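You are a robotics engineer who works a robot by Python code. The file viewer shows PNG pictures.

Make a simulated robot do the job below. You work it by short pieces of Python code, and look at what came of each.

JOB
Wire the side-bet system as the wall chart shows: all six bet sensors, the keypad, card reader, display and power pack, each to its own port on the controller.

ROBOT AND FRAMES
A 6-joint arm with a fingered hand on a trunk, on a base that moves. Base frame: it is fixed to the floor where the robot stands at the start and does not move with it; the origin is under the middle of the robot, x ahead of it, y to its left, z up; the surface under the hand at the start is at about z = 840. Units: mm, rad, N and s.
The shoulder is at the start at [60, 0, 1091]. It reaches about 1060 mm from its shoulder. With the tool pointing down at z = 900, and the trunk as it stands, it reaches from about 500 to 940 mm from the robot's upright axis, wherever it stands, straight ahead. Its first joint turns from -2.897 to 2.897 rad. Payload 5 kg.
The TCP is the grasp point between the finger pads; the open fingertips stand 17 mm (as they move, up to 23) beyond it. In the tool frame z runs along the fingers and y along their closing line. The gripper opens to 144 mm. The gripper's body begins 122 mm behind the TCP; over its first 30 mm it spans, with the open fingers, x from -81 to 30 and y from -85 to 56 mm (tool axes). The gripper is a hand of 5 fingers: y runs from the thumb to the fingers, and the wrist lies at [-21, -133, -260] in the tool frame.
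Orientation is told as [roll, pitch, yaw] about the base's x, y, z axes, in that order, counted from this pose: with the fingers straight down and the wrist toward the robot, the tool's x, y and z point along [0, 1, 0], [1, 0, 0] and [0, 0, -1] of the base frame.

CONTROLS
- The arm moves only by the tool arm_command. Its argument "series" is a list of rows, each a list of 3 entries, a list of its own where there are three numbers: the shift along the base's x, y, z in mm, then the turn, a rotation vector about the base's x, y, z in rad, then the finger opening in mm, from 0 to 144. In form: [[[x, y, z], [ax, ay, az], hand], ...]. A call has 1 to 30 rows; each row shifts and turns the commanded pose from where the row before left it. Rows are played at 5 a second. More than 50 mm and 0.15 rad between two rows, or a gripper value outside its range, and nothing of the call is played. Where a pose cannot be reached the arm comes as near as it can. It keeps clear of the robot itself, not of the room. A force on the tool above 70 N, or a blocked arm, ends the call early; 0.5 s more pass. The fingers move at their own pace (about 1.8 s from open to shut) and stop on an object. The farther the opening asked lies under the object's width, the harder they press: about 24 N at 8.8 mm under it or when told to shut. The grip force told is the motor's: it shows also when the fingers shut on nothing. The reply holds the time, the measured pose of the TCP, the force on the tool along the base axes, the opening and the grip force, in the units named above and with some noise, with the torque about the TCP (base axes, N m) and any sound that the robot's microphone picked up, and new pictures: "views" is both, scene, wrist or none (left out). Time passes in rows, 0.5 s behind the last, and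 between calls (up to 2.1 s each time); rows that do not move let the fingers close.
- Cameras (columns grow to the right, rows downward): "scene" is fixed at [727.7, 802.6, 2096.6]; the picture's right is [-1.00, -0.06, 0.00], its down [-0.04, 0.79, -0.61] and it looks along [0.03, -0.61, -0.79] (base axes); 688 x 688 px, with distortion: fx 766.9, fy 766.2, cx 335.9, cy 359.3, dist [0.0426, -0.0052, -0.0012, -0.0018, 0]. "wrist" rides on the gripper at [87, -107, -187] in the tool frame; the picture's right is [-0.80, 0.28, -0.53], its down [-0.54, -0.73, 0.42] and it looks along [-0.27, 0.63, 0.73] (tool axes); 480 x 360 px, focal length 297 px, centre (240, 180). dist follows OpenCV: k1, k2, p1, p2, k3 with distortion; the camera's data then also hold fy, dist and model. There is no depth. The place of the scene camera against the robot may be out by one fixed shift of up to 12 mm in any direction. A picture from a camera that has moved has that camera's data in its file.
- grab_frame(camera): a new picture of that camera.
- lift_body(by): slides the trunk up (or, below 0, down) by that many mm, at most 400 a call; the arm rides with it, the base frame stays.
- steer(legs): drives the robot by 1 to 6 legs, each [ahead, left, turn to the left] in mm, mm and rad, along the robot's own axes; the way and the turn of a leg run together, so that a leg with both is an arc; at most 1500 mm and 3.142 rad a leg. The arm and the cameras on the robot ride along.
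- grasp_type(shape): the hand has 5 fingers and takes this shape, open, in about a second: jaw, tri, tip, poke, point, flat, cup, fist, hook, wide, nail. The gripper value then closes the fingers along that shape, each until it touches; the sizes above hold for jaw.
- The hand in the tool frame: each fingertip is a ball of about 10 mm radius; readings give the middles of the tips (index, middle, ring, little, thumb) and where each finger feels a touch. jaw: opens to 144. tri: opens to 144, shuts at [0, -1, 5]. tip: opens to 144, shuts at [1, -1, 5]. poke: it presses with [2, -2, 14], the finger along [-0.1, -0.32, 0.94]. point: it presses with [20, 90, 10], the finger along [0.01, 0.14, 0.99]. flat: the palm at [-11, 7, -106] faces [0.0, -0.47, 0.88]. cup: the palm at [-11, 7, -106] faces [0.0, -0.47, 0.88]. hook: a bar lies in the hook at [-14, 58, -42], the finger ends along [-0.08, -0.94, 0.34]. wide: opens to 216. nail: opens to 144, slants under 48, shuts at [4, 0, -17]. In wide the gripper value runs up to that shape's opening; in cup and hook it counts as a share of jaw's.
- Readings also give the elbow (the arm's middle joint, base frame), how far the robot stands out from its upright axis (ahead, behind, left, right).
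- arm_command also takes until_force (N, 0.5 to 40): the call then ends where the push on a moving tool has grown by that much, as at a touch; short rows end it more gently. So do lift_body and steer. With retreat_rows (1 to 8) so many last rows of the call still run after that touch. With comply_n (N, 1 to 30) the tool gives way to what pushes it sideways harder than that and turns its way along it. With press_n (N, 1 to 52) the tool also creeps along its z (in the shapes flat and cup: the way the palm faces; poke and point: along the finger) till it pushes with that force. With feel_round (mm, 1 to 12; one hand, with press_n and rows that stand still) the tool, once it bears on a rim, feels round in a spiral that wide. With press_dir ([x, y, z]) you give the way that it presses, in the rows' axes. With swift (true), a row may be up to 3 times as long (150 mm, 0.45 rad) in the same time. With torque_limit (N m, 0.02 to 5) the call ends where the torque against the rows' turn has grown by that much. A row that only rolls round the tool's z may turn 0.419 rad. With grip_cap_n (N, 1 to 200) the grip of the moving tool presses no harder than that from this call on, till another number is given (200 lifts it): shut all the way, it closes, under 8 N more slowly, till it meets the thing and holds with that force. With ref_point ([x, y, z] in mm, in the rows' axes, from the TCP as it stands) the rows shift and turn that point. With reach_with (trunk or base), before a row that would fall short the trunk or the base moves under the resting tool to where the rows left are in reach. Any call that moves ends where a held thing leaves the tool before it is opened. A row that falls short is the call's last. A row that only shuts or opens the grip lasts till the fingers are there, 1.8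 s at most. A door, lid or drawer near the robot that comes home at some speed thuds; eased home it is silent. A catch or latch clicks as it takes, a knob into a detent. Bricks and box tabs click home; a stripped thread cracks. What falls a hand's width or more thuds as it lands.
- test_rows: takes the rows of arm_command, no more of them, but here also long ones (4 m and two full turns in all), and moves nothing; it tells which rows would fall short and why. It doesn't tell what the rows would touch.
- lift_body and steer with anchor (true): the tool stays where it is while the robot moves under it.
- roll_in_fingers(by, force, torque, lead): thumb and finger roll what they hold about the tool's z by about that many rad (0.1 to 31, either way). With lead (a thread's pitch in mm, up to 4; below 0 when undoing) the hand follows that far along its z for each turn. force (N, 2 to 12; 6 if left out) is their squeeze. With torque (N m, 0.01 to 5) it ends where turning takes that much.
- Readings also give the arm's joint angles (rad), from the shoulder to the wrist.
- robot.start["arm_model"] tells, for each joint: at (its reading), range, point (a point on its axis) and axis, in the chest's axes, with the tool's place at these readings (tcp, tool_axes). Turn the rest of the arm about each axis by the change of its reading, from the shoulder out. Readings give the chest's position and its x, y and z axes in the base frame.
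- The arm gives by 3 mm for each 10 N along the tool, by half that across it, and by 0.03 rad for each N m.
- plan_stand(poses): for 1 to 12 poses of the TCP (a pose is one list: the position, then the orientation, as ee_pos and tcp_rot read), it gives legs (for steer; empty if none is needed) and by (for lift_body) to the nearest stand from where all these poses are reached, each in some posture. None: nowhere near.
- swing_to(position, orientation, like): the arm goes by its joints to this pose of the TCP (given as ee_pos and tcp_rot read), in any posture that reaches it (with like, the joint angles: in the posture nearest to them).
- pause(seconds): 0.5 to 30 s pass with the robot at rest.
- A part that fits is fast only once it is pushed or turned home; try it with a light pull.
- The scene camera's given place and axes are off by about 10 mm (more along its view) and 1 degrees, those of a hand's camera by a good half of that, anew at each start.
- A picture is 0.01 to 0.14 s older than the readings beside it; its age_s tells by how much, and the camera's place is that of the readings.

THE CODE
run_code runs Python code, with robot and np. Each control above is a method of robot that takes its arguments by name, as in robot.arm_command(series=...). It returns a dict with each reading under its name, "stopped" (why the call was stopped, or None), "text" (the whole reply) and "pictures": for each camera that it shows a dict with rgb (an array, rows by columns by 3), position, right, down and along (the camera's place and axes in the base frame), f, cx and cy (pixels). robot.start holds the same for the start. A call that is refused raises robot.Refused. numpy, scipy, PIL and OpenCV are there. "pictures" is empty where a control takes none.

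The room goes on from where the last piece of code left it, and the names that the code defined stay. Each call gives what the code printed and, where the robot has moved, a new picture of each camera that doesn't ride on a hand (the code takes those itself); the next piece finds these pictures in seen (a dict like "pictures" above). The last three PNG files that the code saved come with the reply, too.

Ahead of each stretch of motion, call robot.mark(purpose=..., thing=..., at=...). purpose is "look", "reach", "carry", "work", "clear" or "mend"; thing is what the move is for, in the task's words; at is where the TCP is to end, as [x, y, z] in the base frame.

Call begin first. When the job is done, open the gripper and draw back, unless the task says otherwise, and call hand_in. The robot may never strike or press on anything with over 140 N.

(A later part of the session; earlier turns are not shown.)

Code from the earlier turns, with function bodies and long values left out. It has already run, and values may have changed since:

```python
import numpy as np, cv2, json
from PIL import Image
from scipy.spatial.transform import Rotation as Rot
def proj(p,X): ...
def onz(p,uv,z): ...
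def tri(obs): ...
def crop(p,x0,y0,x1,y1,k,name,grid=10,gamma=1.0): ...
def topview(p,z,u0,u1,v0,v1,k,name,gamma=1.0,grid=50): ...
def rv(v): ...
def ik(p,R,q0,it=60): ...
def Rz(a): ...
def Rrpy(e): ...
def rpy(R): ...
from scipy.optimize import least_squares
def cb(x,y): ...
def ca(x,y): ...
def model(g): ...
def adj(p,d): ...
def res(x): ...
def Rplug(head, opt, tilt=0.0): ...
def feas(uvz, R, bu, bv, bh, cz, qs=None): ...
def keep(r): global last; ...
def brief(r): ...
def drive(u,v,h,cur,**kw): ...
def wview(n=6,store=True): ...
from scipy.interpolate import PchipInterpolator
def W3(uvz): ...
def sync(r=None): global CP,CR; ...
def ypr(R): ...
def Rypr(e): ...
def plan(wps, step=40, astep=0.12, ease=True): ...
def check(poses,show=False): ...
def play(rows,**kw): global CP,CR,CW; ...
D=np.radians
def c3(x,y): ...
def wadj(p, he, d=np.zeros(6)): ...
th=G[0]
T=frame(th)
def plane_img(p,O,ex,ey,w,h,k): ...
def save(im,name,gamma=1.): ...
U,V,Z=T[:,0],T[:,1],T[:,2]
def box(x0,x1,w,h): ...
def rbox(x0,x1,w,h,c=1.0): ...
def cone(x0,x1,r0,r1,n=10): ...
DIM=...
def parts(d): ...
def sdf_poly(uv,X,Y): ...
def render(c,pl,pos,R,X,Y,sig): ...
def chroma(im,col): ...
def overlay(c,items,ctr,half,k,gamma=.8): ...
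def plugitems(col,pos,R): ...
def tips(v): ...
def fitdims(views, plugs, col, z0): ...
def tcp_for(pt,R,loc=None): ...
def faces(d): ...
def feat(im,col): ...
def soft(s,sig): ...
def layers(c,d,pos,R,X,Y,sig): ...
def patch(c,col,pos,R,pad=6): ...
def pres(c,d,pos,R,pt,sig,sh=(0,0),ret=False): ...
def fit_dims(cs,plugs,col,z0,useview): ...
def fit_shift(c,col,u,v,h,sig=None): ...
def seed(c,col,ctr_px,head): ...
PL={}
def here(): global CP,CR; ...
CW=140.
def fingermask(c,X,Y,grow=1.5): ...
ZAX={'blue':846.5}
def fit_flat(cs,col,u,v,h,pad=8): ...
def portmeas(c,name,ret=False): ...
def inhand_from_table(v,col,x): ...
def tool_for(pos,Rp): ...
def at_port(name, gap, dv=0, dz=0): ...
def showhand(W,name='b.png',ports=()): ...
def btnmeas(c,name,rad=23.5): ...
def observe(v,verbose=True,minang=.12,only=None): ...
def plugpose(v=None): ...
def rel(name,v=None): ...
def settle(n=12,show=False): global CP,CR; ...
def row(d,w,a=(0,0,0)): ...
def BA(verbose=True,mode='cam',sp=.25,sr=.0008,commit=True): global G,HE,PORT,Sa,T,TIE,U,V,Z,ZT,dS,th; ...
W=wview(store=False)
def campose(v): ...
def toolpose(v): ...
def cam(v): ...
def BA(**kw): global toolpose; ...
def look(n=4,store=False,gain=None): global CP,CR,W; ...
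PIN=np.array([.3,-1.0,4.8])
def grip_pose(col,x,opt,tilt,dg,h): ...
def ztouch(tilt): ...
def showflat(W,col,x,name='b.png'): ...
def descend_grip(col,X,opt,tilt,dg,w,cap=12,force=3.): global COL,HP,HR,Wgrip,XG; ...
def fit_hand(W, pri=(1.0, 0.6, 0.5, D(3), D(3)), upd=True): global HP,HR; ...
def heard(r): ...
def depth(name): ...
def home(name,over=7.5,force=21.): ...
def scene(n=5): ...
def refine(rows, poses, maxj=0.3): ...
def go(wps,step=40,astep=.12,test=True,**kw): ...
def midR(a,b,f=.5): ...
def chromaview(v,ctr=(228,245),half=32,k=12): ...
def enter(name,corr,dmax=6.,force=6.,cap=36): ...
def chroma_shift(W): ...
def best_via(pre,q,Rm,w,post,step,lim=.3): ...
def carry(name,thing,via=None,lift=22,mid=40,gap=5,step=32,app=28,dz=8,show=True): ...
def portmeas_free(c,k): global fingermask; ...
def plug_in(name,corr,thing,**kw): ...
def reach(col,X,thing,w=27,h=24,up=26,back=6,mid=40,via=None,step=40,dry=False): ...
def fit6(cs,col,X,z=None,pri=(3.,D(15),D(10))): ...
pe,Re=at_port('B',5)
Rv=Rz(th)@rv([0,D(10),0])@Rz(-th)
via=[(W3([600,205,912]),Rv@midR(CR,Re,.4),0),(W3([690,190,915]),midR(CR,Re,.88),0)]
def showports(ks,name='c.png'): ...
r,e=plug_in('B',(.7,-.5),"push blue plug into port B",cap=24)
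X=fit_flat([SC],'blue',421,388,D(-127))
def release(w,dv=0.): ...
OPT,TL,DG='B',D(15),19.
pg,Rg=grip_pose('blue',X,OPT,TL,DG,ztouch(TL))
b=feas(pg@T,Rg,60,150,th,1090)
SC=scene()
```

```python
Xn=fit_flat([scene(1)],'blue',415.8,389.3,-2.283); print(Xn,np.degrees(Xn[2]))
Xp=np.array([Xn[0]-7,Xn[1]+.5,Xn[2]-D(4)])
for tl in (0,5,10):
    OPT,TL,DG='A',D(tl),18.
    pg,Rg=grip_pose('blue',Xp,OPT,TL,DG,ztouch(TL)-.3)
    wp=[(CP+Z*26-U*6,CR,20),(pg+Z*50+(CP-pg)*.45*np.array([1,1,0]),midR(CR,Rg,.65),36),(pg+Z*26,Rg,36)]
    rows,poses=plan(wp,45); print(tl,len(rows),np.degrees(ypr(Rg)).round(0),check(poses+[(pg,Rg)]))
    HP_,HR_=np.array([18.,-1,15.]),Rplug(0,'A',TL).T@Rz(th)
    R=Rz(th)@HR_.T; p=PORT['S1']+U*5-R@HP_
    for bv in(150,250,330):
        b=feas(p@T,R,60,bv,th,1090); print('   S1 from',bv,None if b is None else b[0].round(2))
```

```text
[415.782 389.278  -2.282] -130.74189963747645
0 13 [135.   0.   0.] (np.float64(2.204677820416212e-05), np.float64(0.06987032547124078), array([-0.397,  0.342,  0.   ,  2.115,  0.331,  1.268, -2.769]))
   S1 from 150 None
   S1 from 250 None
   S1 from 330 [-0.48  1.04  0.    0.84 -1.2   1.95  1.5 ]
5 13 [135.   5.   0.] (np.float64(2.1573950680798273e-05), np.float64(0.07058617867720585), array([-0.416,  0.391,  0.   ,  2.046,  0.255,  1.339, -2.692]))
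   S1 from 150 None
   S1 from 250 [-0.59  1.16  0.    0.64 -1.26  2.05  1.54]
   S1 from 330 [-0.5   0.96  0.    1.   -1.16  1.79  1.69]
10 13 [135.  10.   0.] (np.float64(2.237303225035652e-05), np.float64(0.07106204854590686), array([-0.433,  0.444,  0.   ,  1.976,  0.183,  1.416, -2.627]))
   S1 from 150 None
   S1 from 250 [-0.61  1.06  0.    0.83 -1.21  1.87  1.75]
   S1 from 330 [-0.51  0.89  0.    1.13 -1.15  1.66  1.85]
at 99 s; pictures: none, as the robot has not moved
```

```python
def plan(wps,step=40,astep=.12,ease=True,mx=49,amx=.148,longway=0):
    P=[CP]+[np.array(w[0],float) for w in wps]; E=[ypr(CR)]+[ypr(w[1]) for w in wps]; O=[CW]+[w[2] for w in wps]
    E=np.array(E); P=np.array(P); E[:,0]=np.unwrap(E[:,0])
    d=[max(np.linalg.norm(P[i+1]-P[i])/step,np.linalg.norm(E[i+1]-E[i])/astep,1e-3) for i in range(len(wps))]
    s=np.r_[0,np.cumsum(d)]; f=PchipInterpolator(s,np.c_[P,E,O])
    n=max(1,int(np.ceil(s[-1]+(1 if ease and s[-1]>1.5 else 0))))
    while True:
        w=np.ones(n)
        if ease and n>=3: w[0]=w[-1]=.5
        ss=np.cumsum(w)/w.sum()*s[-1]; V_=f(ss); rows=[]; p,R=CP,CR; poses=[]
        for i,v in enumerate(V_):
            Rn=Rypr(v[3:6]); rows.append([(v[:3]-p).tolist(),Rot.from_matrix(Rn@R.T).as_rotvec().tolist(),float(np.clip(v[6],0,144))]); p,R=v[:3],Rn; poses.append((p,R))
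        if max(np.linalg.norm(r[0]) for r in rows)<mx and max(np.linalg.norm(r[1]) for r in rows)<amx: return rows,poses
        n+=1
OPT,TL,DG='A',D(10),18.
pg,Rg=grip_pose('blue',Xp,OPT,TL,DG,ztouch(TL)-.3)
p0,R0_=CP.copy(),CR.copy(); q0=p0+Z*26-U*5
pts=[(q0,0,20)]+[(q0+(pg-q0)*f*np.array([1,1,0])+Z*dz,g,w) for f,dz,g,w in((.14,8,.12,26),(.36,4,.36,36),(.60,-4,.62,36),(.82,-12,.85,36),(.96,-24,.98,36))]+[(pg+Z*13,1,36),(pg+Z*2,1,36),(pg,1,36),(pg,1,0)]
rows=[];poses=[];p,R=p0,R0_
for q,g,w in pts:
    Rn=midR(R0_,Rg,g); rows.append([(q-p).tolist(),Rot.from_matrix(Rn@R.T).as_rotvec().tolist(),float(w)]); poses.append((q,Rn)); p,R=q,Rn
    print((q@T).round(0),round(np.linalg.norm(rows[-1][0])))
ck=check(poses); print(ck); assert ck[0]<1e-3 and ck[1]<.3
robot.mark(purpose="mend",thing="blue lead's plug for seat 1, creeping to the table's edge",at=pg.round().tolist())
r=play(rows,swift=True,grip_cap_n=16); print(r['text'])
Wgrip=look(3,gain=1.); COL='blue'
XG=fit_flat([cam(Wgrip)],'blue',*Xp); HP,HR=inhand_from_table(Wgrip,'blue',XG); print(XG,np.degrees(XG[2]),HP,np.degrees(HR[1,0]),(CP+CR@PIN)@T); showhand(W); crop(W,0,0,480,360,3,'a.png',20,.7);
```

```text
[781. 193. 912.] 26
[730. 222. 920.] 59
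[651. 269. 916.] 92
[565. 320. 908.] 100
[486. 366. 900.] 92
[436. 396. 888.] 60
[422. 404. 871.] 23
[422. 404. 860.] 11
[422. 404. 858.] 2
[422. 404. 858.] 0
(np.float64(4.519644891254925e-05), np.float64(0.16495036475510855), array([-0.433,  0.444,  0.   ,  1.976,  0.183,  1.416, -2.627]))
time: 101.9
ee_pos: [538.0, 231.7, 856.8]
tcp_rot: [0.177, 0.011, 2.004]
wrist_force: [0.3, 0.3, 1.1]
torque: [-0.04, -0.03, -0.01]
gripper_width: 20.1
grip_force: 0.1
shape: tip
fingertips: [[1.4, 20.3, 4.9], [-11.7, -5.5, -66.2], [-34.6, -10.2, -79.4], [-51.7, -11.8, -88.5], [0.5, -18.3, 4.0]]
touch: [-, -, -, -, [-6.5, -18.9, 15.6]]
joint angles: [-0.435, 0.445, 0.0, 1.972, 0.178, 1.408, -2.616]
elbow: [351.1, 114.4, 1395.7]
joints allow a turn about the tool's z of: [1.396, -0.524]
trunk travel left (down, up): [-500.0, 90.0]
robot x, y, heading: [108.5, 121.6, -0.353]
stands out: [567.0, 319.0, 352.0, 319.0]
chest position: [109.5, 122.5, 1090.9]
chest axes: [[0.9378, -0.3472, -0.0008], [0.3472, 0.9378, -0.0011], [0.0011, 0.0007, 1.0]]
[409.697 394.825  -2.34 ] -134.0806488337237 [14.412  3.809 13.887] -0.7571155538290861 [423.978 402.467 853.019]
at 102 s; pictures: scene, b.png, a.png
```

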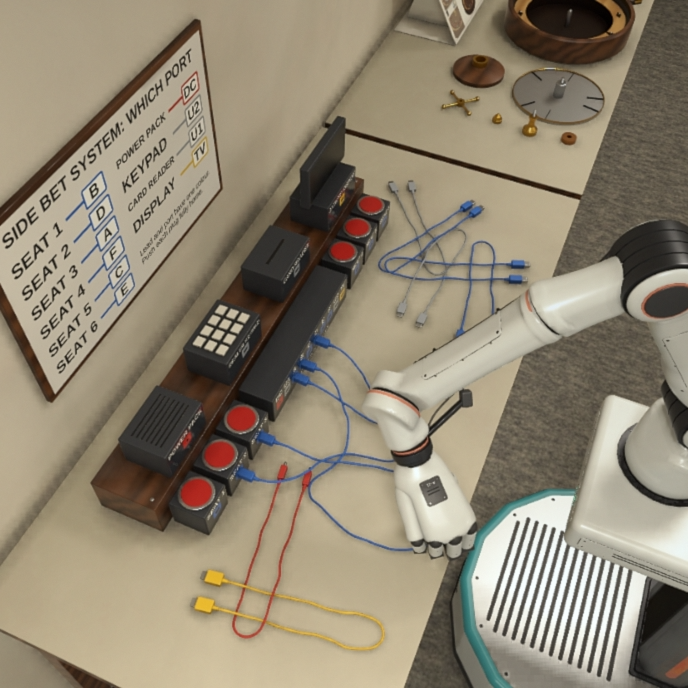

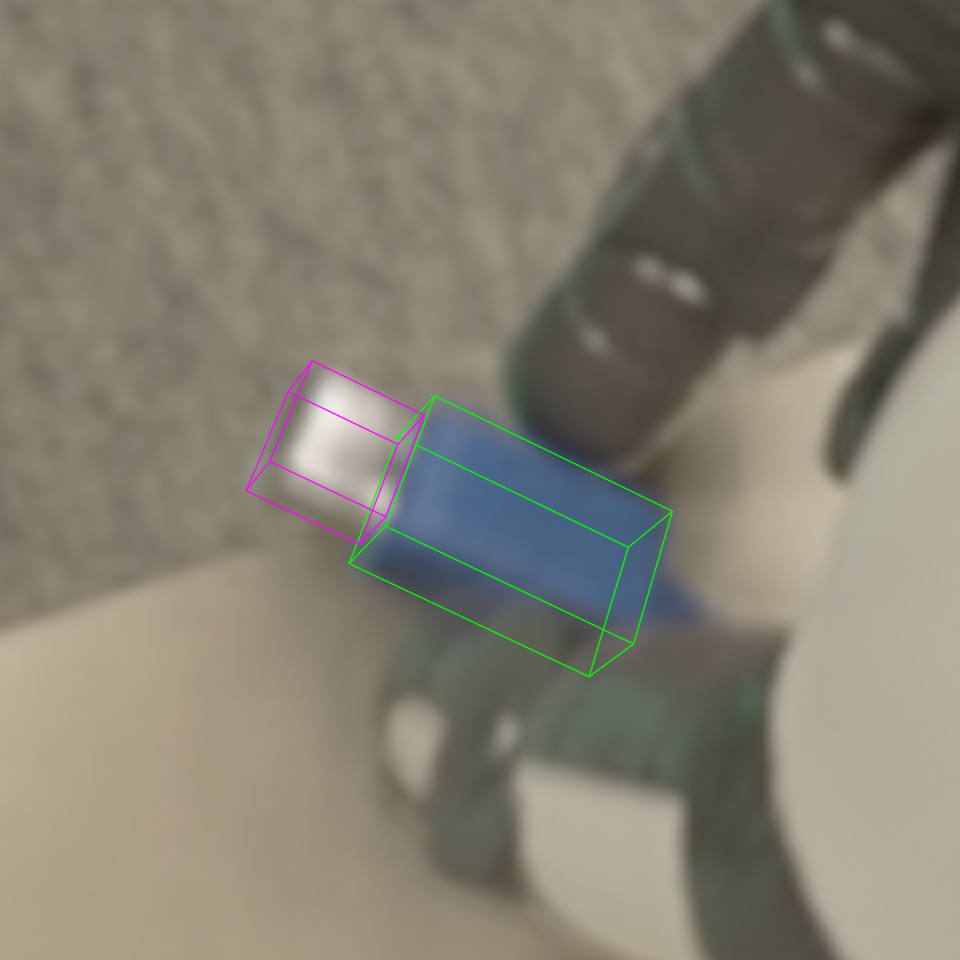

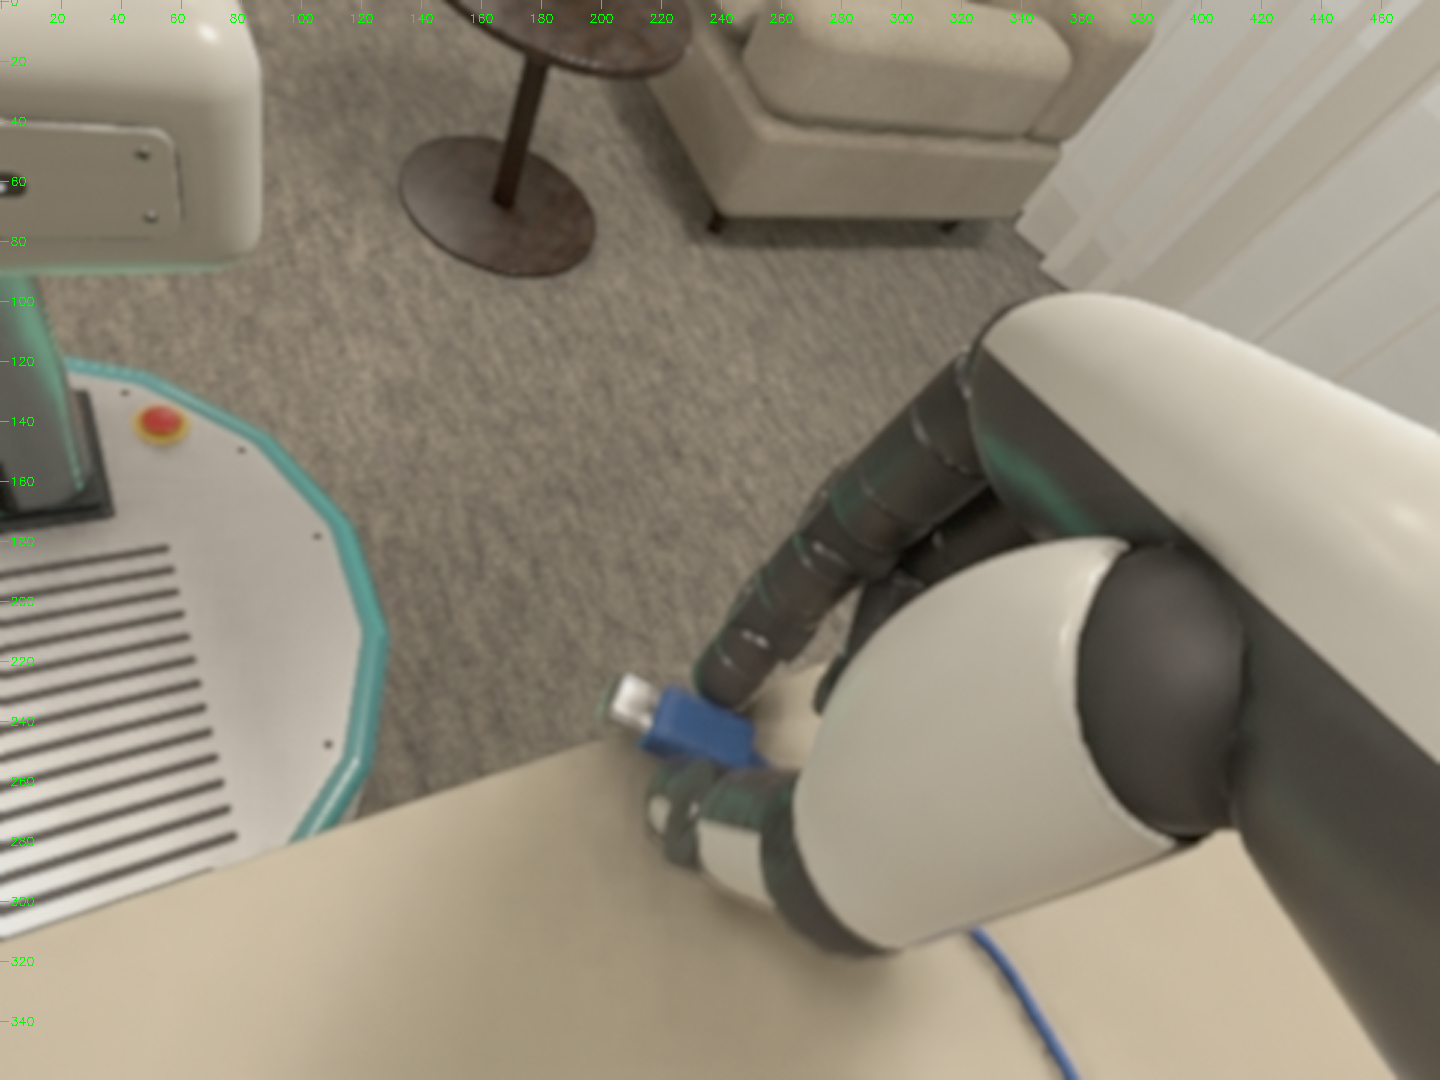

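```python
def regrip_measure(X):
    global Wgrip,XG,HP,HR
    Wgrip=look(4,gain=1.); XG=fit_flat([cam(Wgrip)],COL,*X); HP,HR=inhand_from_table(Wgrip,COL,XG)
    print('plug',XG[:2],np.degrees(XG[2]).round(1),'pinch z',(CP+CR@PIN)[2].round(1),'HP',HP,'yaw in hand',np.degrees(HR[1,0]).round(1)); showhand(W)
r=play([row([0,0,0],0)]); brief(r); print(r.get('touch'),[r['fingertips'][i] for i in(0,4)]); regrip_measure(XG)
```

```text
t 102.8 uvz [423.6 404.4 856.5] rot [0.176, 0.009, 2.005] F(uvz) [ 0.3 -0.8  0.6] w 15.8 g 12.9 stop None
[[0.8, 11.7, 5.0], None, None, None, [0.4, -4.0, 4.4]] [[1.0, 20.3, 4.7], [-0.1, -11.7, 4.4]]
plug [408.609 395.614] -135.0 pinch z 852.7 HP [14.586  4.937 13.623] yaw in hand 0.2
at 103 s; pictures: scene, b.png
```

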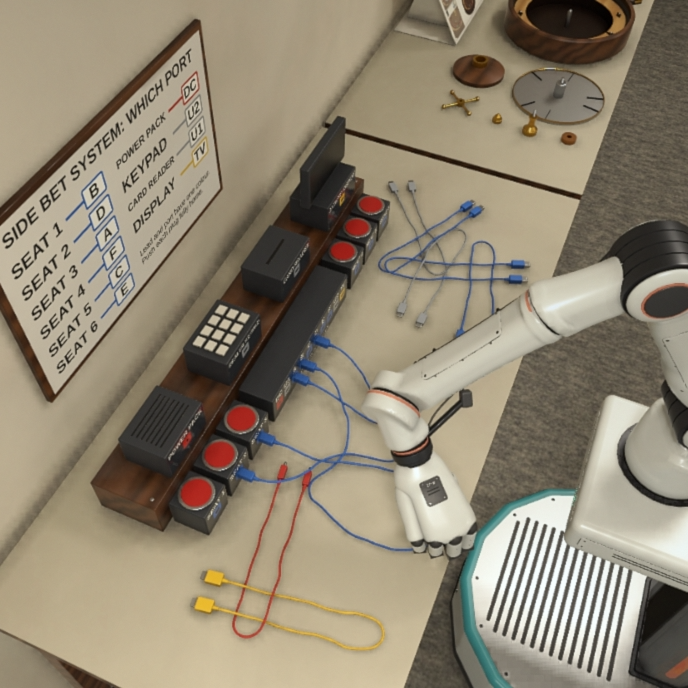

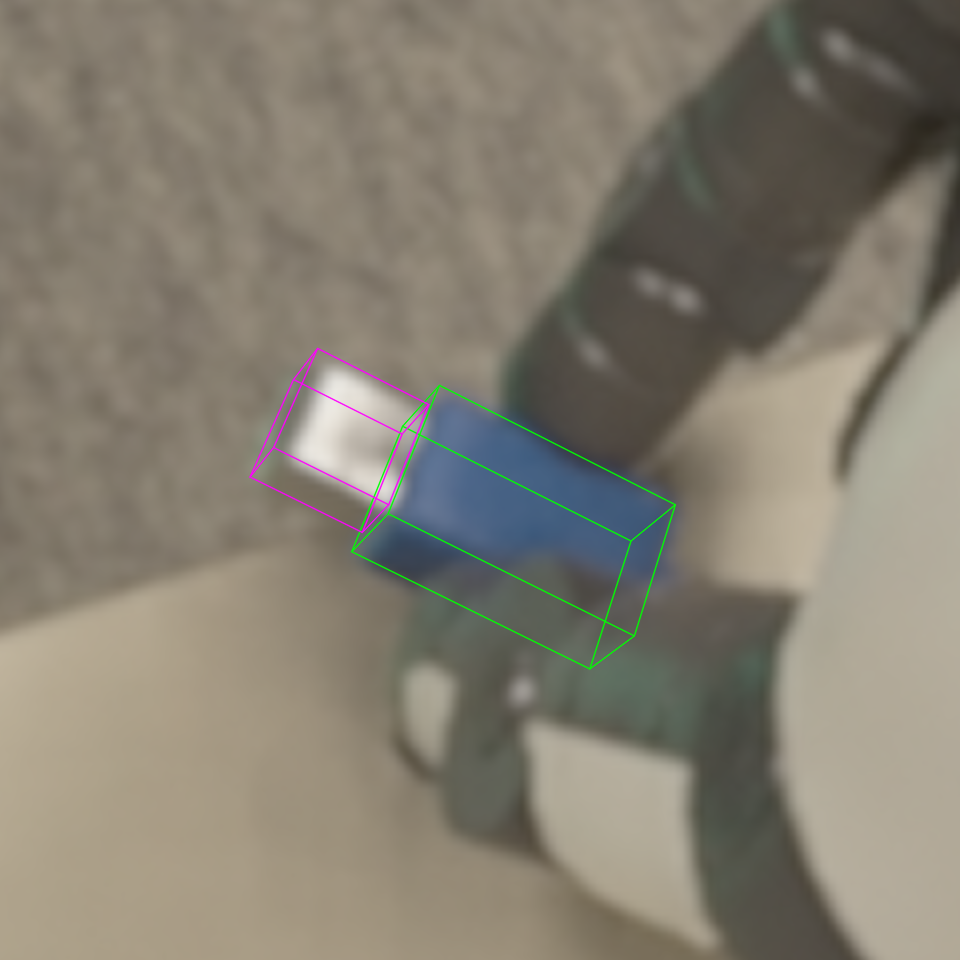

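```python
robot.mark(purpose="carry",thing="blue lead's plug to seat 1",at=at_port('S1',-12)[0].round().tolist())
def plug_at(u,v,z,head): return tool_for(W3([u,v,z]),Rz(th+D(head)))
r=go([(CP+Z*14+U*6,CR,0),(*plug_at(455,405,872,165),0)],30,grip_cap_n=18)
r=drive(60,320,th,r['robot x, y, heading']); brief(r); print(r['robot x, y, heading'],np.array(r['robot x, y, heading'][:2]+[0])@T)
look(gain=1.); print(chroma_shift(W))
pe,Re=at_port('S1',5); pm,Rm=at_port('S1',28,dz=6)
wp=[(*plug_at(520,585,885,115),0),(*plug_at(610,580,890,55),0),(*plug_at(700,548,888,10),0),(pm,Rm,0),(pe,Re,0)]
rows,poses=refine(*plan(wp,35)); print(len(rows),check(poses,True))
```

```text
t 106.3 uvz [467.9 395.6 882.8] rot [0.176, 0.004, 0.958] F(uvz) [-0.5 -0.1  0. ] w 15.9 g 8.4 stop None
t 108.0 uvz [471.1 562.8 882.8] rot [0.172, 0.006, 0.96] F(uvz) [-0.4 -0.7  0. ] w 13.3 g 8.5 stop None
[164.1, 277.8, -0.358] [ 57.251 317.528   0.   ]
[array([-0.5,  0.3]), array([-0.3,  0.3])]
[[-0.25  0.17  2.29  0.82  0.85 -1.99]
 [-0.26  0.14  2.32  0.9   0.77 -1.91]
 [-0.27  0.12  2.35  0.98  0.68 -1.83]
 [-0.29  0.09  2.38  1.05  0.59 -1.74]
 [-0.31  0.07  2.4   1.13  0.49 -1.65]
 [-0.34  0.05  2.41  1.2   0.39 -1.54]
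 [-0.37  0.04  2.43  1.25  0.29 -1.42]
 [-0.41  0.03  2.43  1.27  0.18 -1.26]
 [-0.43  0.03  2.43  1.23  0.12 -1.13]
 [-0.45  0.03  2.43  1.04  0.07 -0.84]
 [-0.46  0.03  2.43  0.73  0.04 -0.49]
 [-0.47  0.03  2.43  0.03  0.03  0.24]
 [-0.48  0.03  2.42 -0.67  0.04  0.97]
 [-0.49  0.03  2.42 -1.    0.07  1.32]
 [-0.51  0.04  2.41 -1.22  0.12  1.57]
 [-0.53  0.04  2.4  -1.29  0.18  1.68]
 [-0.57  0.06  2.38 -1.32  0.29  1.78]
 [-0.6   0.09  2.35 -1.32  0.4   1.84]
 [-0.63  0.12  2.3  -1.3   0.51  1.88]
 [-0.66  0.16  2.26 -1.27  0.62  1.92]
 [-0.68  0.2   2.2  -1.24  0.73  1.94]
 [-0.69  0.25  2.14 -1.22  0.83  1.96]
 [-0.7   0.29  2.07 -1.19  0.93  1.99]
 [-0.7   0.35  1.99 -1.16  1.03  2.  ]
 [-0.69  0.4   1.91 -1.14  1.13  2.02]
 [-0.68  0.46  1.82 -1.12  1.23  2.02]
 [-0.66  0.52  1.72 -1.11  1.32  2.03]
 [-0.63  0.59  1.61 -1.1   1.42  2.02]
 [-0.6   0.7   1.45 -1.1   1.54  1.99]
 [-0.56  0.8   1.27 -1.12  1.61  1.94]
 [-0.54  0.85  1.2  -1.12  1.63  1.9 ]]
31 (np.float64(9.693898477468812e-05), np.float64(0.7335054005099262), array([-0.544,  0.855,  0.   ,  1.198, -1.125,  1.632,  1.903]))
at 108 s; pictures: scene
```

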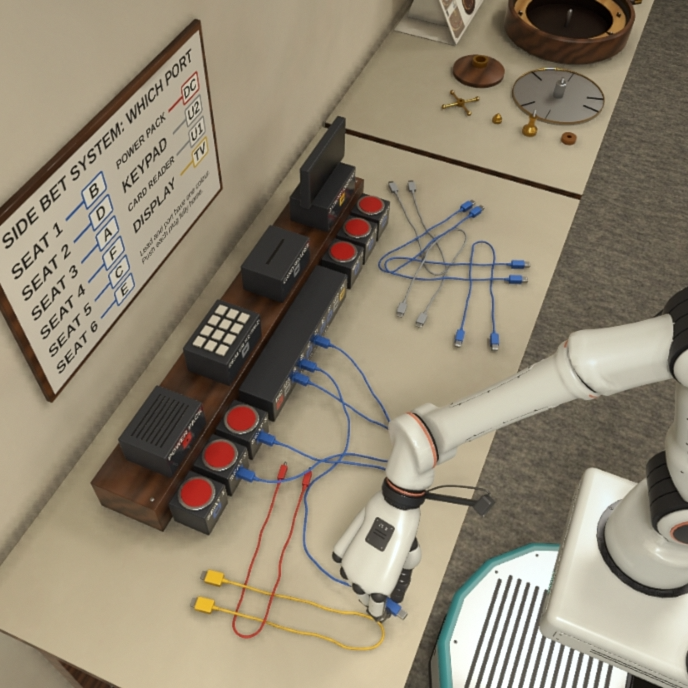

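```python
def lean(pR,dp,w=0):
    p,R=pR; Rv=Rz(th)@rv([0,D(dp),0])@Rz(-th); return (p,Rv@R,w)
via=[lean(plug_at(530,585,890,118),16),lean(plug_at(615,578,895,58),12),lean(plug_at(700,548,888,10),0)]
rows,poses=refine(*plan(via+[(pm,Rm,0),(pe,Re,0)],35)); print(len(rows),check(poses))
r=go(via+[(pm,Rm,0),(pe,Re,0)],35,.135)
def after_carry(name):
    print(last.get('touch'),last['joint angles'])
    look(store=True); print('err',((toolpose(W)[0]-CP)@T).round(1)); e=rel(name,W); print('shift px rear, front',chroma_shift(W)); observe(W)
    Image.fromarray(np.hstack([chromaview(Wgrip,k=8),chromaview(W,k=8)])).save('b.png'); crop(W,0,0,480,360,3,'a.png',20,.7); return e
e=after_carry('S1')
```

```text
30 (np.float64(9.229869701278147e-05), np.float64(0.28148481637488054), array([-0.544,  0.855,  0.   ,  1.198, -1.125,  1.632,  1.903]))
t 114.1 uvz [765.1 539.6 883.6] rot [0.174, 0.006, -1.922] F(uvz) [ 0.3 -0.1  0.8] w 14.8 g 8.1 stop None
[[1.3, 12.9, 4.6], None, None, None, [-0.3, -2.8, 4.0]] [-0.548, 0.853, 0.0, 1.201, -1.127, 1.637, 1.902]
err [ 0.2  0.8 -0.9]
tip-port uvz [-4.84  0.76 -0.87] roll,pitch,yaw [-0.14  0.05  0.05]
shift px rear, front [array([-2.1,  0.9]), array([-0.1,  0.3])]
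b3 [ 0.7 -0.8 25.7] 0.03 | b2 [ 0.5 -0.5 25.6] 0.05 | b1 [-0.3 -0.5 25.5] 0.08 | PP [ 0.6 -1.9  2.5] 0.07
at 114 s; pictures: scene, b.png, a.png
```

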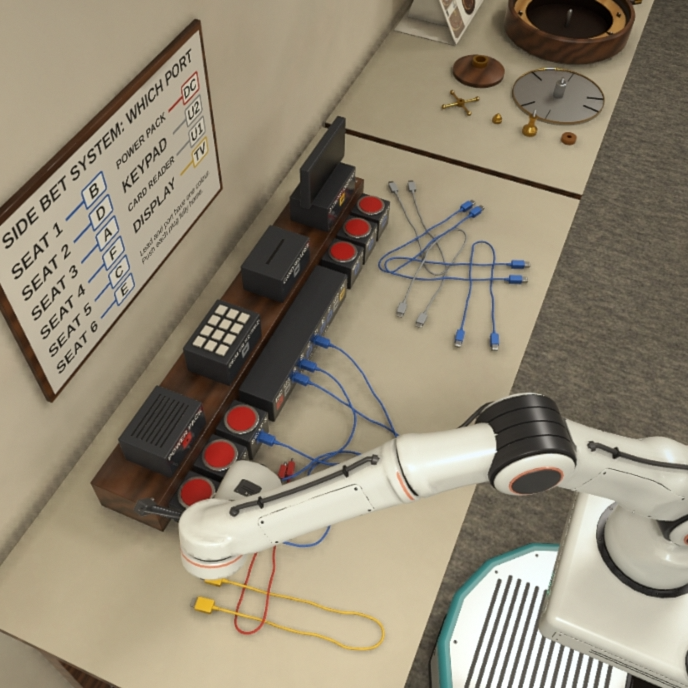

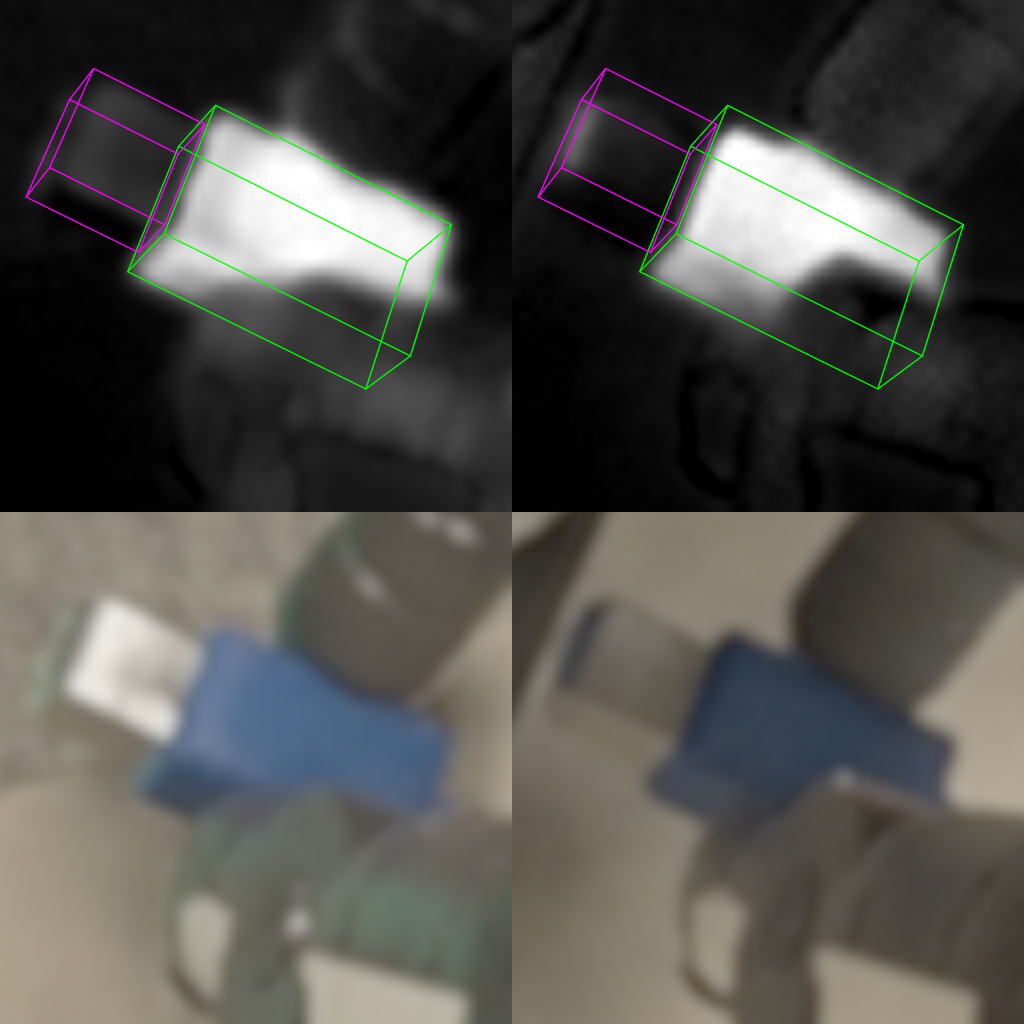

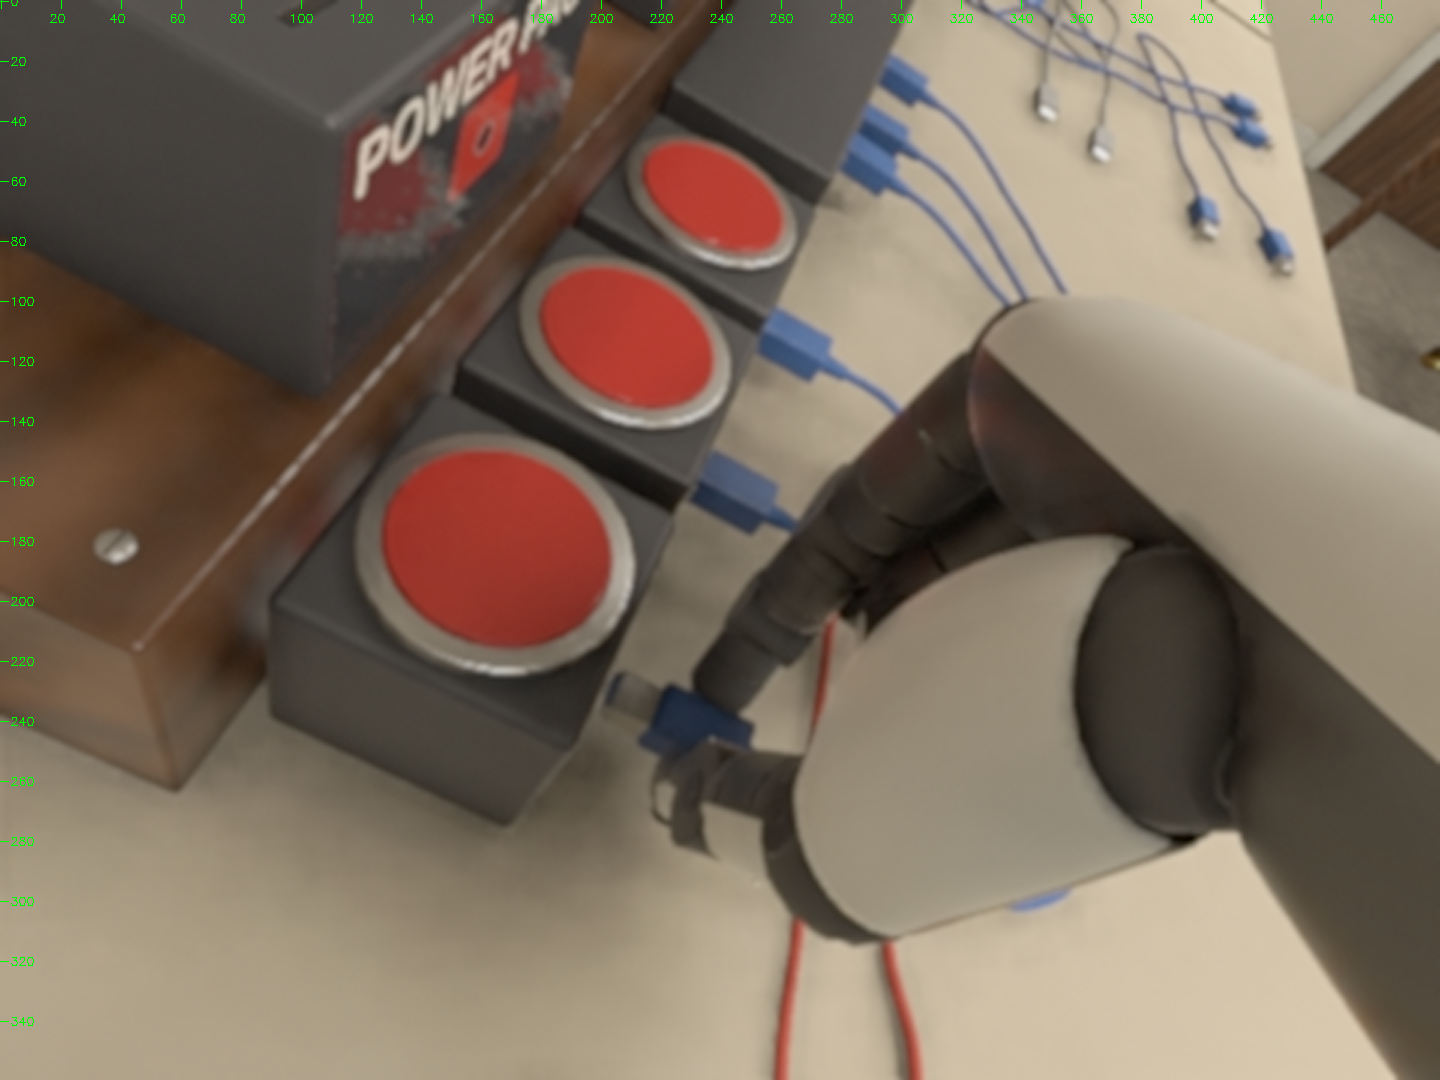

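```python
r,e=plug_in('S1',(-.6,.8),"push blue plug into seat 1",cap=30); print(r['touch'])
```

```text
t 115.5 uvz [776.2 537.9 884.3] rot [0.176, 0.009, -1.923] F(uvz) [-1.9 -1.3  0.2] w 14.8 g 23.1 stop None
depth [ 5.5 -0.9 -0.6] []
t 117.1 uvz [784.8 536.8 884.7] rot [0.17, 0.005, -1.928] F(uvz) [-13.9  -1.1   3.6] w 14.3 g 24.4 stop None
depth [15.3 -1.7 -0.2] ['heard: snap']
[[0.0, 13.3, 5.3], None, None, None, [-3.3, -3.1, 2.6]]
at 117 s; pictures: scene, b.png
```

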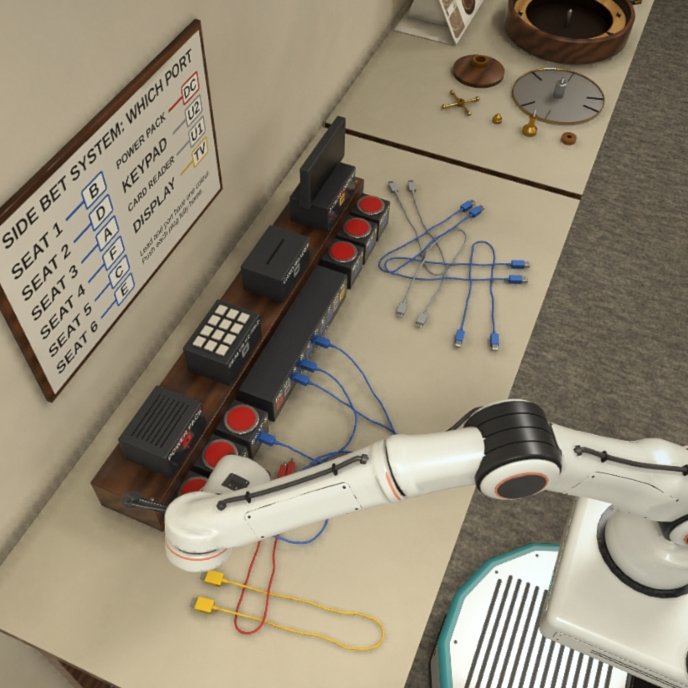

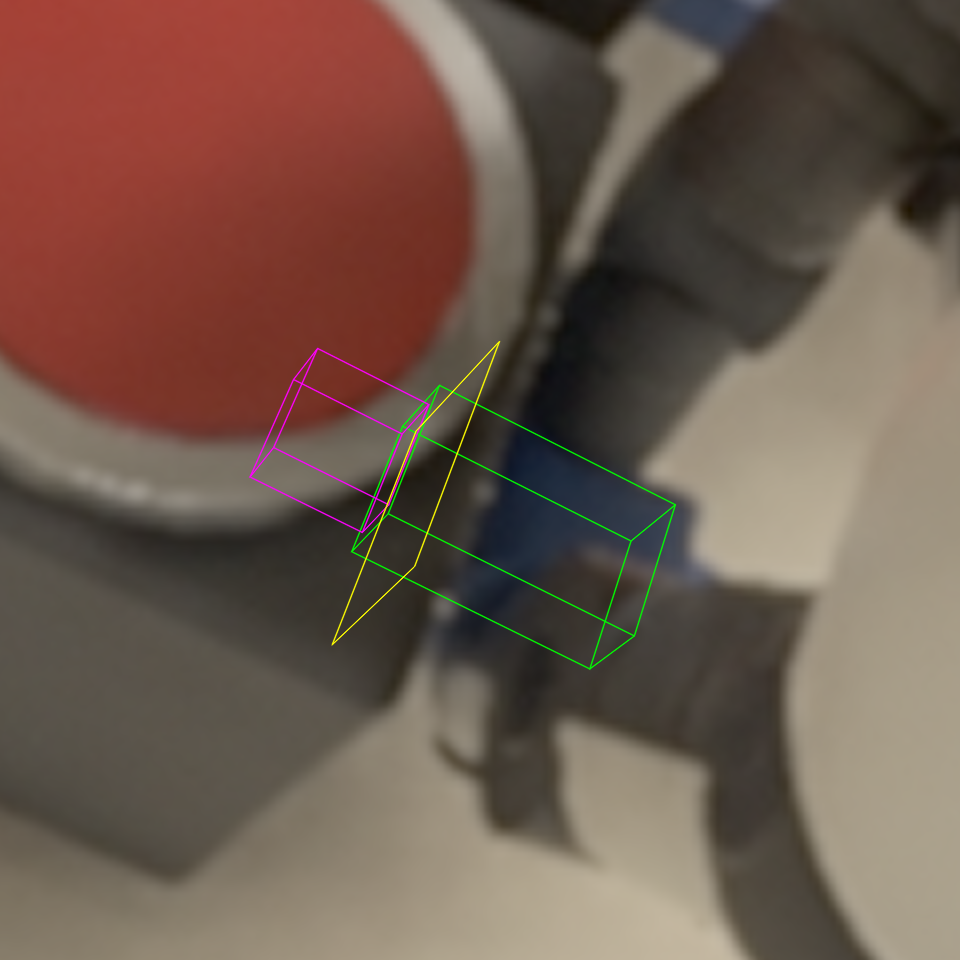

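```python
robot.mark(purpose="clear",thing="blue plug in seat 1",at=(CP+Z*28-U*9).round().tolist())
release(27)
OPT,TL,DG='B',D(12),19.
pg,Rg=grip_pose('red',PL['ra'],OPT,TL,DG,ztouch(TL))
robot.mark(purpose="reach",thing="red lead's plug",at=pg.round().tolist())
p2=pg+Z*75-U*20-V*10
r=go([(CP+Z*30-U*6,CR,27),((CP+p2)/2+Z*35-U*20,midR(CR,Rg),25),(p2,Rg,23)]); print(r['joint angles'])
look(store=True); observe(W); crop(W,0,0,480,360,3,'a.png',20,.7)
SC=scene(); topview(SC,846,420,900,100,750,2.4,'b.png');
```

```text
t 118.6 uvz [783.3 538.8 885.7] rot [0.178, 0.006, -1.92] F(uvz) [ 0.1 -0.2 -0.4] w 28.3 g 0.0 stop None
None
t 122.6 uvz [717.3 405.3 933.9] rot [-0.218, -0.002, -0.186] F(uvz) [-0.3 -0.  -0.5] w 24.2 g 0.0 stop None
[-0.211, 0.253, 0.0, 2.007, -0.808, 0.346, 0.511]
b2 [ 0.9 -0.8 26.1] 0.04 | b1 [ 0.9 -0.3 25.9] 0.04 | PP [ 0.8 -0.2  1.8] 0.04
at 123 s; pictures: scene, a.png, b.png
```

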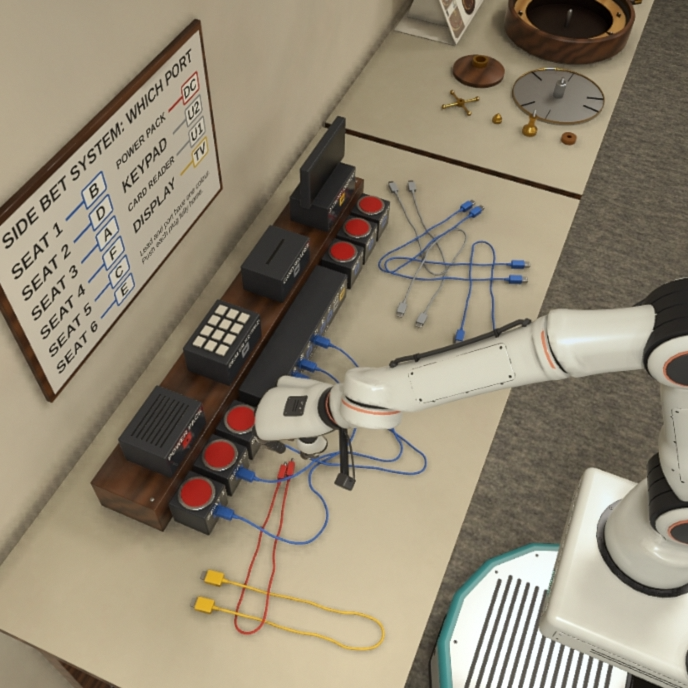

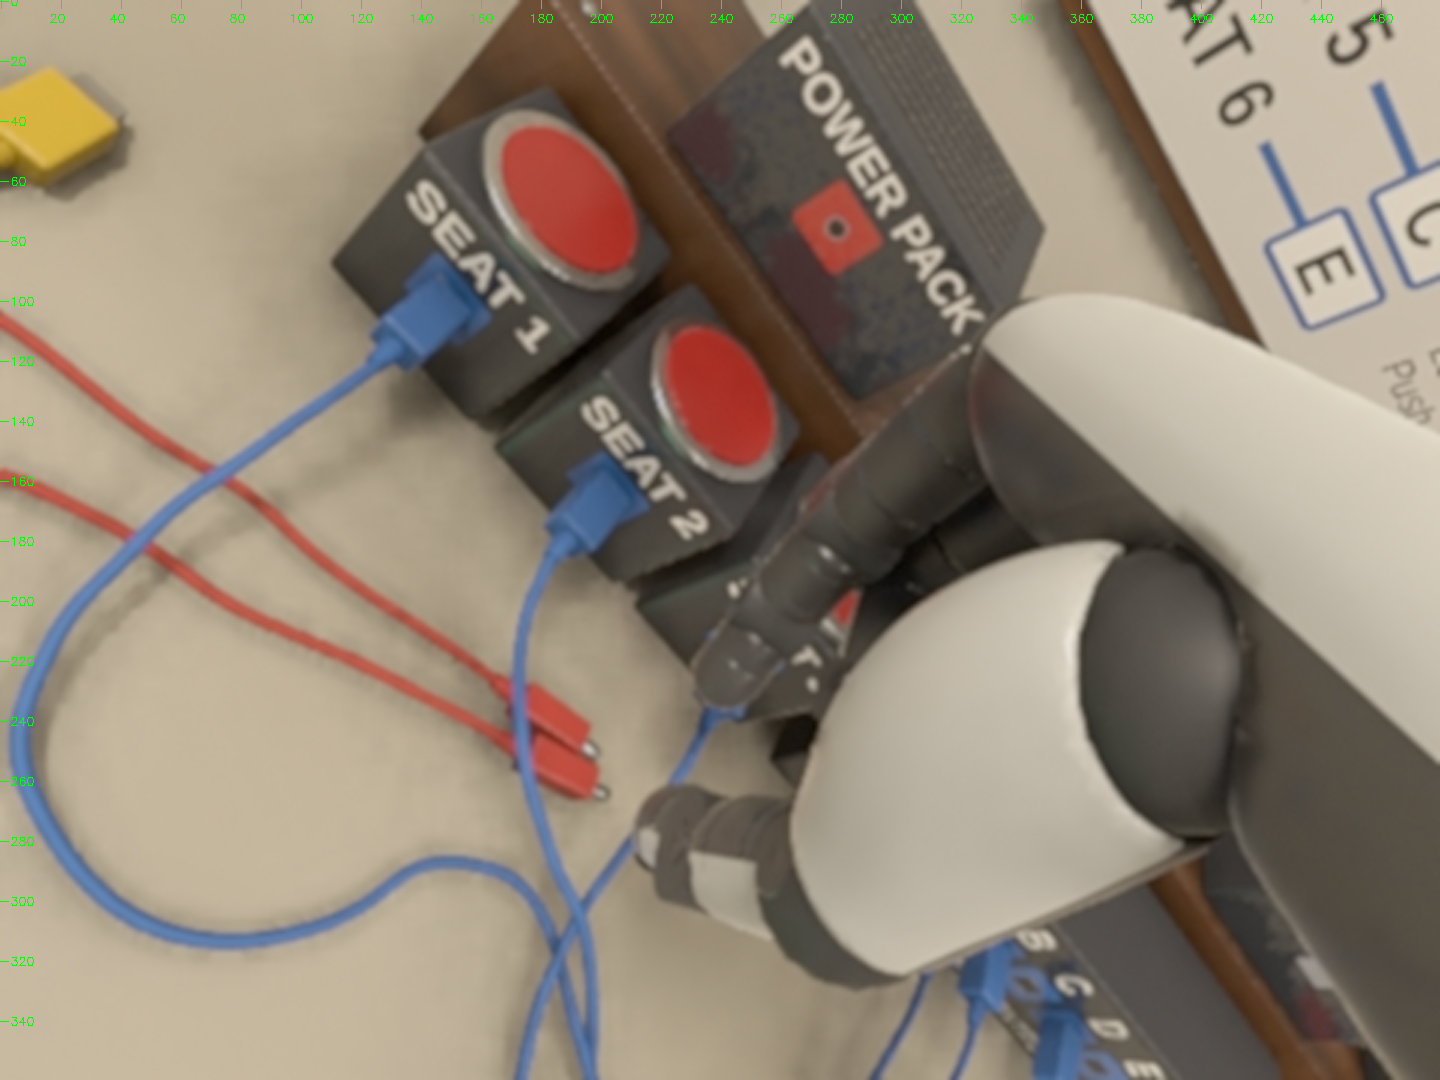

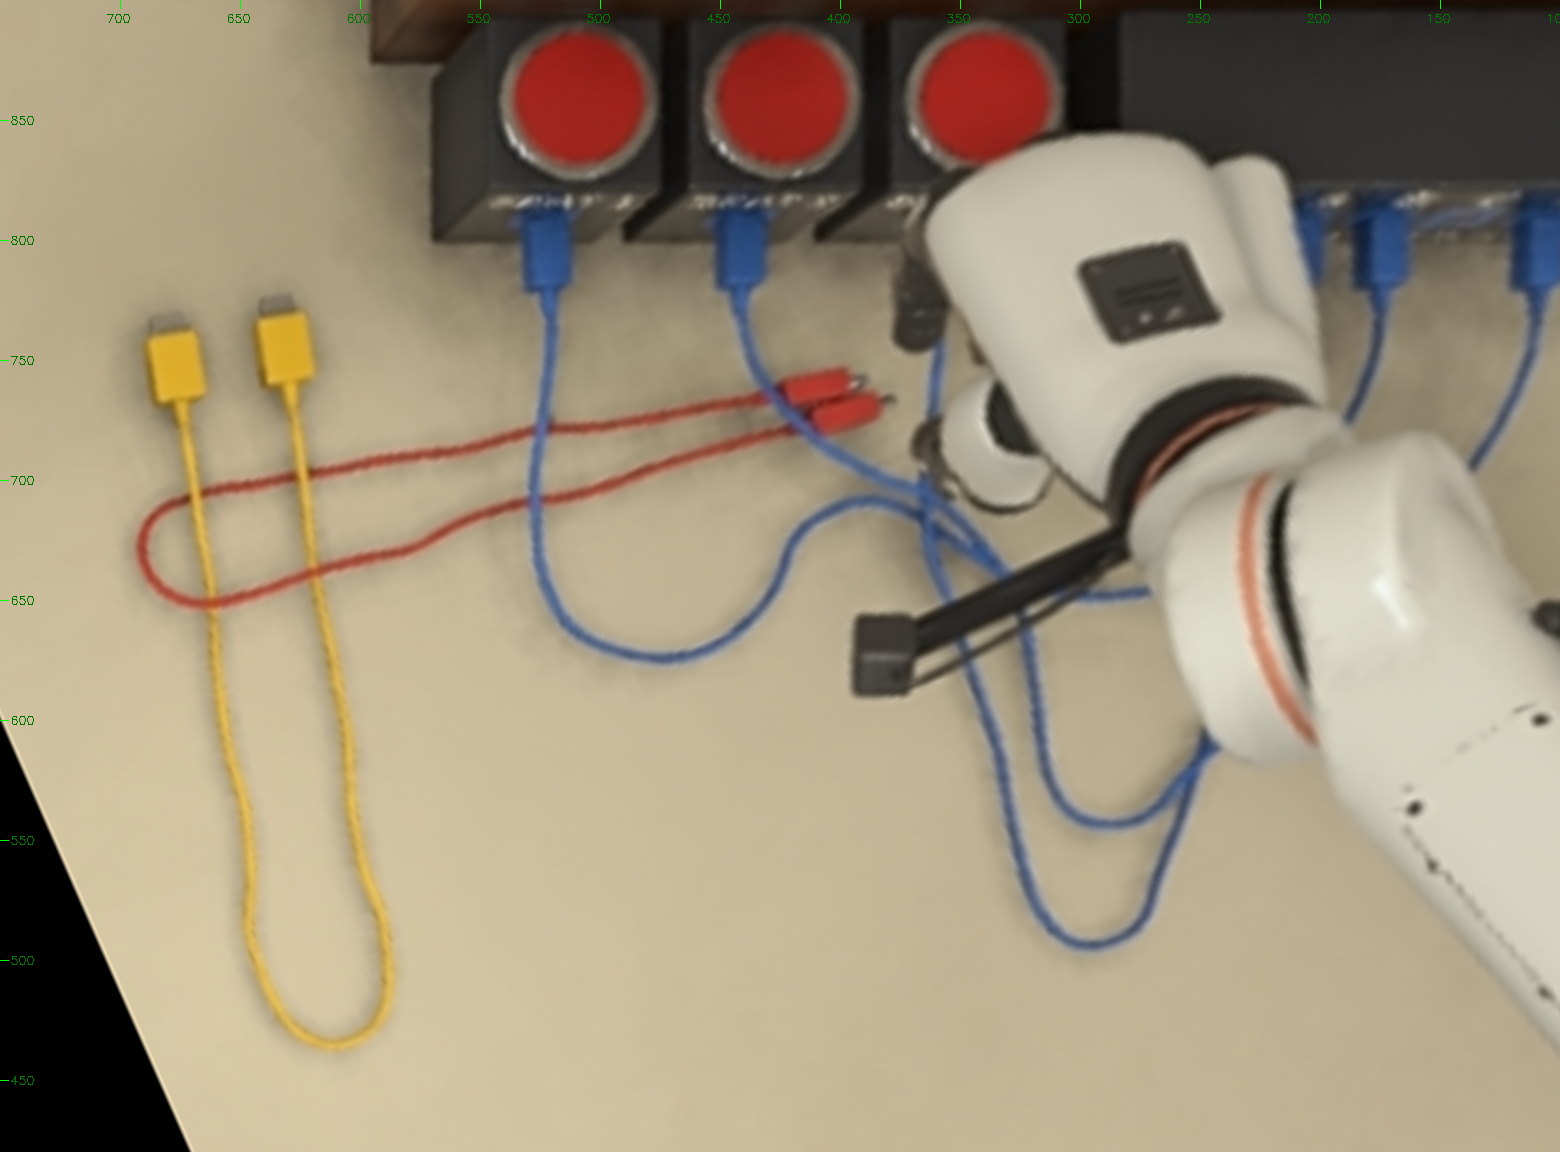

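```python
def fit_two(cs,col,Xa,Xb,z=None):
    d=DIM[col]; z=z or ZAX[col]; data=[]
    for c in cs:
        q=np.vstack([proj(c,np.vstack(parts(d)[:1])@Rz(th+x[2]).T+W3([x[0],x[1],z])) for x in(Xa,Xb)])
        lo=np.floor(q.min(0)-5).astype(int); hi=np.ceil(q.max(0)+6).astype(int); X_,Y_=np.meshgrid(np.arange(lo[0],hi[0]),np.arange(lo[1],hi[1])); im=c['f32'][lo[1]:hi[1],lo[0]:hi[0]]
        ok=~fingermask(c,X_,Y_)&(cv2.dilate((im[...,2]>im[...,0]*.85).astype(np.uint8),np.ones((3,3)))==0); data.append((c,X_,Y_,feat(im,col),ok))
    def res(x):
        o=[]
        for c,X_,Y_,f,ok in data:
            Ls=[layers(c,d,W3([y[0],y[1],z]),Rz(th+y[2]),X_,Y_,1.0 if 'dist' in c else 1.45) for y in(x[:3],x[3:])]
            far,near=Ls; cov=sum(near); m=near[0]+.75*near[1]+.85*near[2]+(1-cov)*(far[0]+.75*far[1]+.85*far[2])
            A=np.c_[m[ok],np.ones(ok.sum())]; k=np.linalg.lstsq(A,f[ok],rcond=None)[0]; o.append((A@k-f[ok])/k[0])
        return np.concatenate(o)
    x=least_squares(res,np.r_[Xa,Xb],x_scale=[1,1,.03]*2,loss='soft_l1',f_scale=.1).x; return x[:3],x[3:]
Xa,Xb=fit_two([cam(W),SC],'red',np.array([740,398,D(-80)]),np.array([731,385,D(-76)])); print(Xa,np.degrees(Xa[2]),Xb,np.degrees(Xb[2]))
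it=plugitems('red',W3([*Xa[:2],845.5]),Rz(th+Xa[2]))+plugitems('red',W3([*Xb[:2],845.5]),Rz(th+Xb[2]))
Image.fromarray(np.hstack([overlay(cam(W),it,(185,248),32,12),overlay(SC,it,(286,470),24,16)])).save('a.png')
# seat 2 lead in 3D: rays through wrist pixels against the scene picture
def lead3d(c1,pxs,c2,zs=np.arange(842,885,.5)):
    ch=cv2.GaussianBlur(chroma(c2['f32'],'blue').astype(np.float32),(0,0),.7)
    for px in pxs:
        P=np.array([onz(c1,px,z)[0] for z in zs]); q=proj(c2,P).astype(np.float32); s=cv2.remap(ch,q[None,:,0],q[None,:,1],cv2.INTER_LINEAR)[0]; print(px,(P[s.argmax()]@T).round(0),s.max().round(2))
lead3d(cam(W),[c3(535,590),c3(520,650),c3(521,720),c3(530,790),c3(552,855),c3(575,900)],SC)
```

```text
[741.52  397.094  -1.384] -79.30106446139749 [732.33  385.238  -1.286] -73.6614864795715
[177.833 196.167] [771. 442. 844.] 0.13
[172.833 216.167] [736. 440. 866.] 0.09
[173.167 239.5  ] [719. 427. 868.] 0.1
[176.167 262.833] [707. 411. 865.] 0.12
[183.5 284.5] [697. 393. 866.] 0.11
[191.167 299.5  ] [692. 379. 865.] 0.14
at 123 s; pictures: a.png
```

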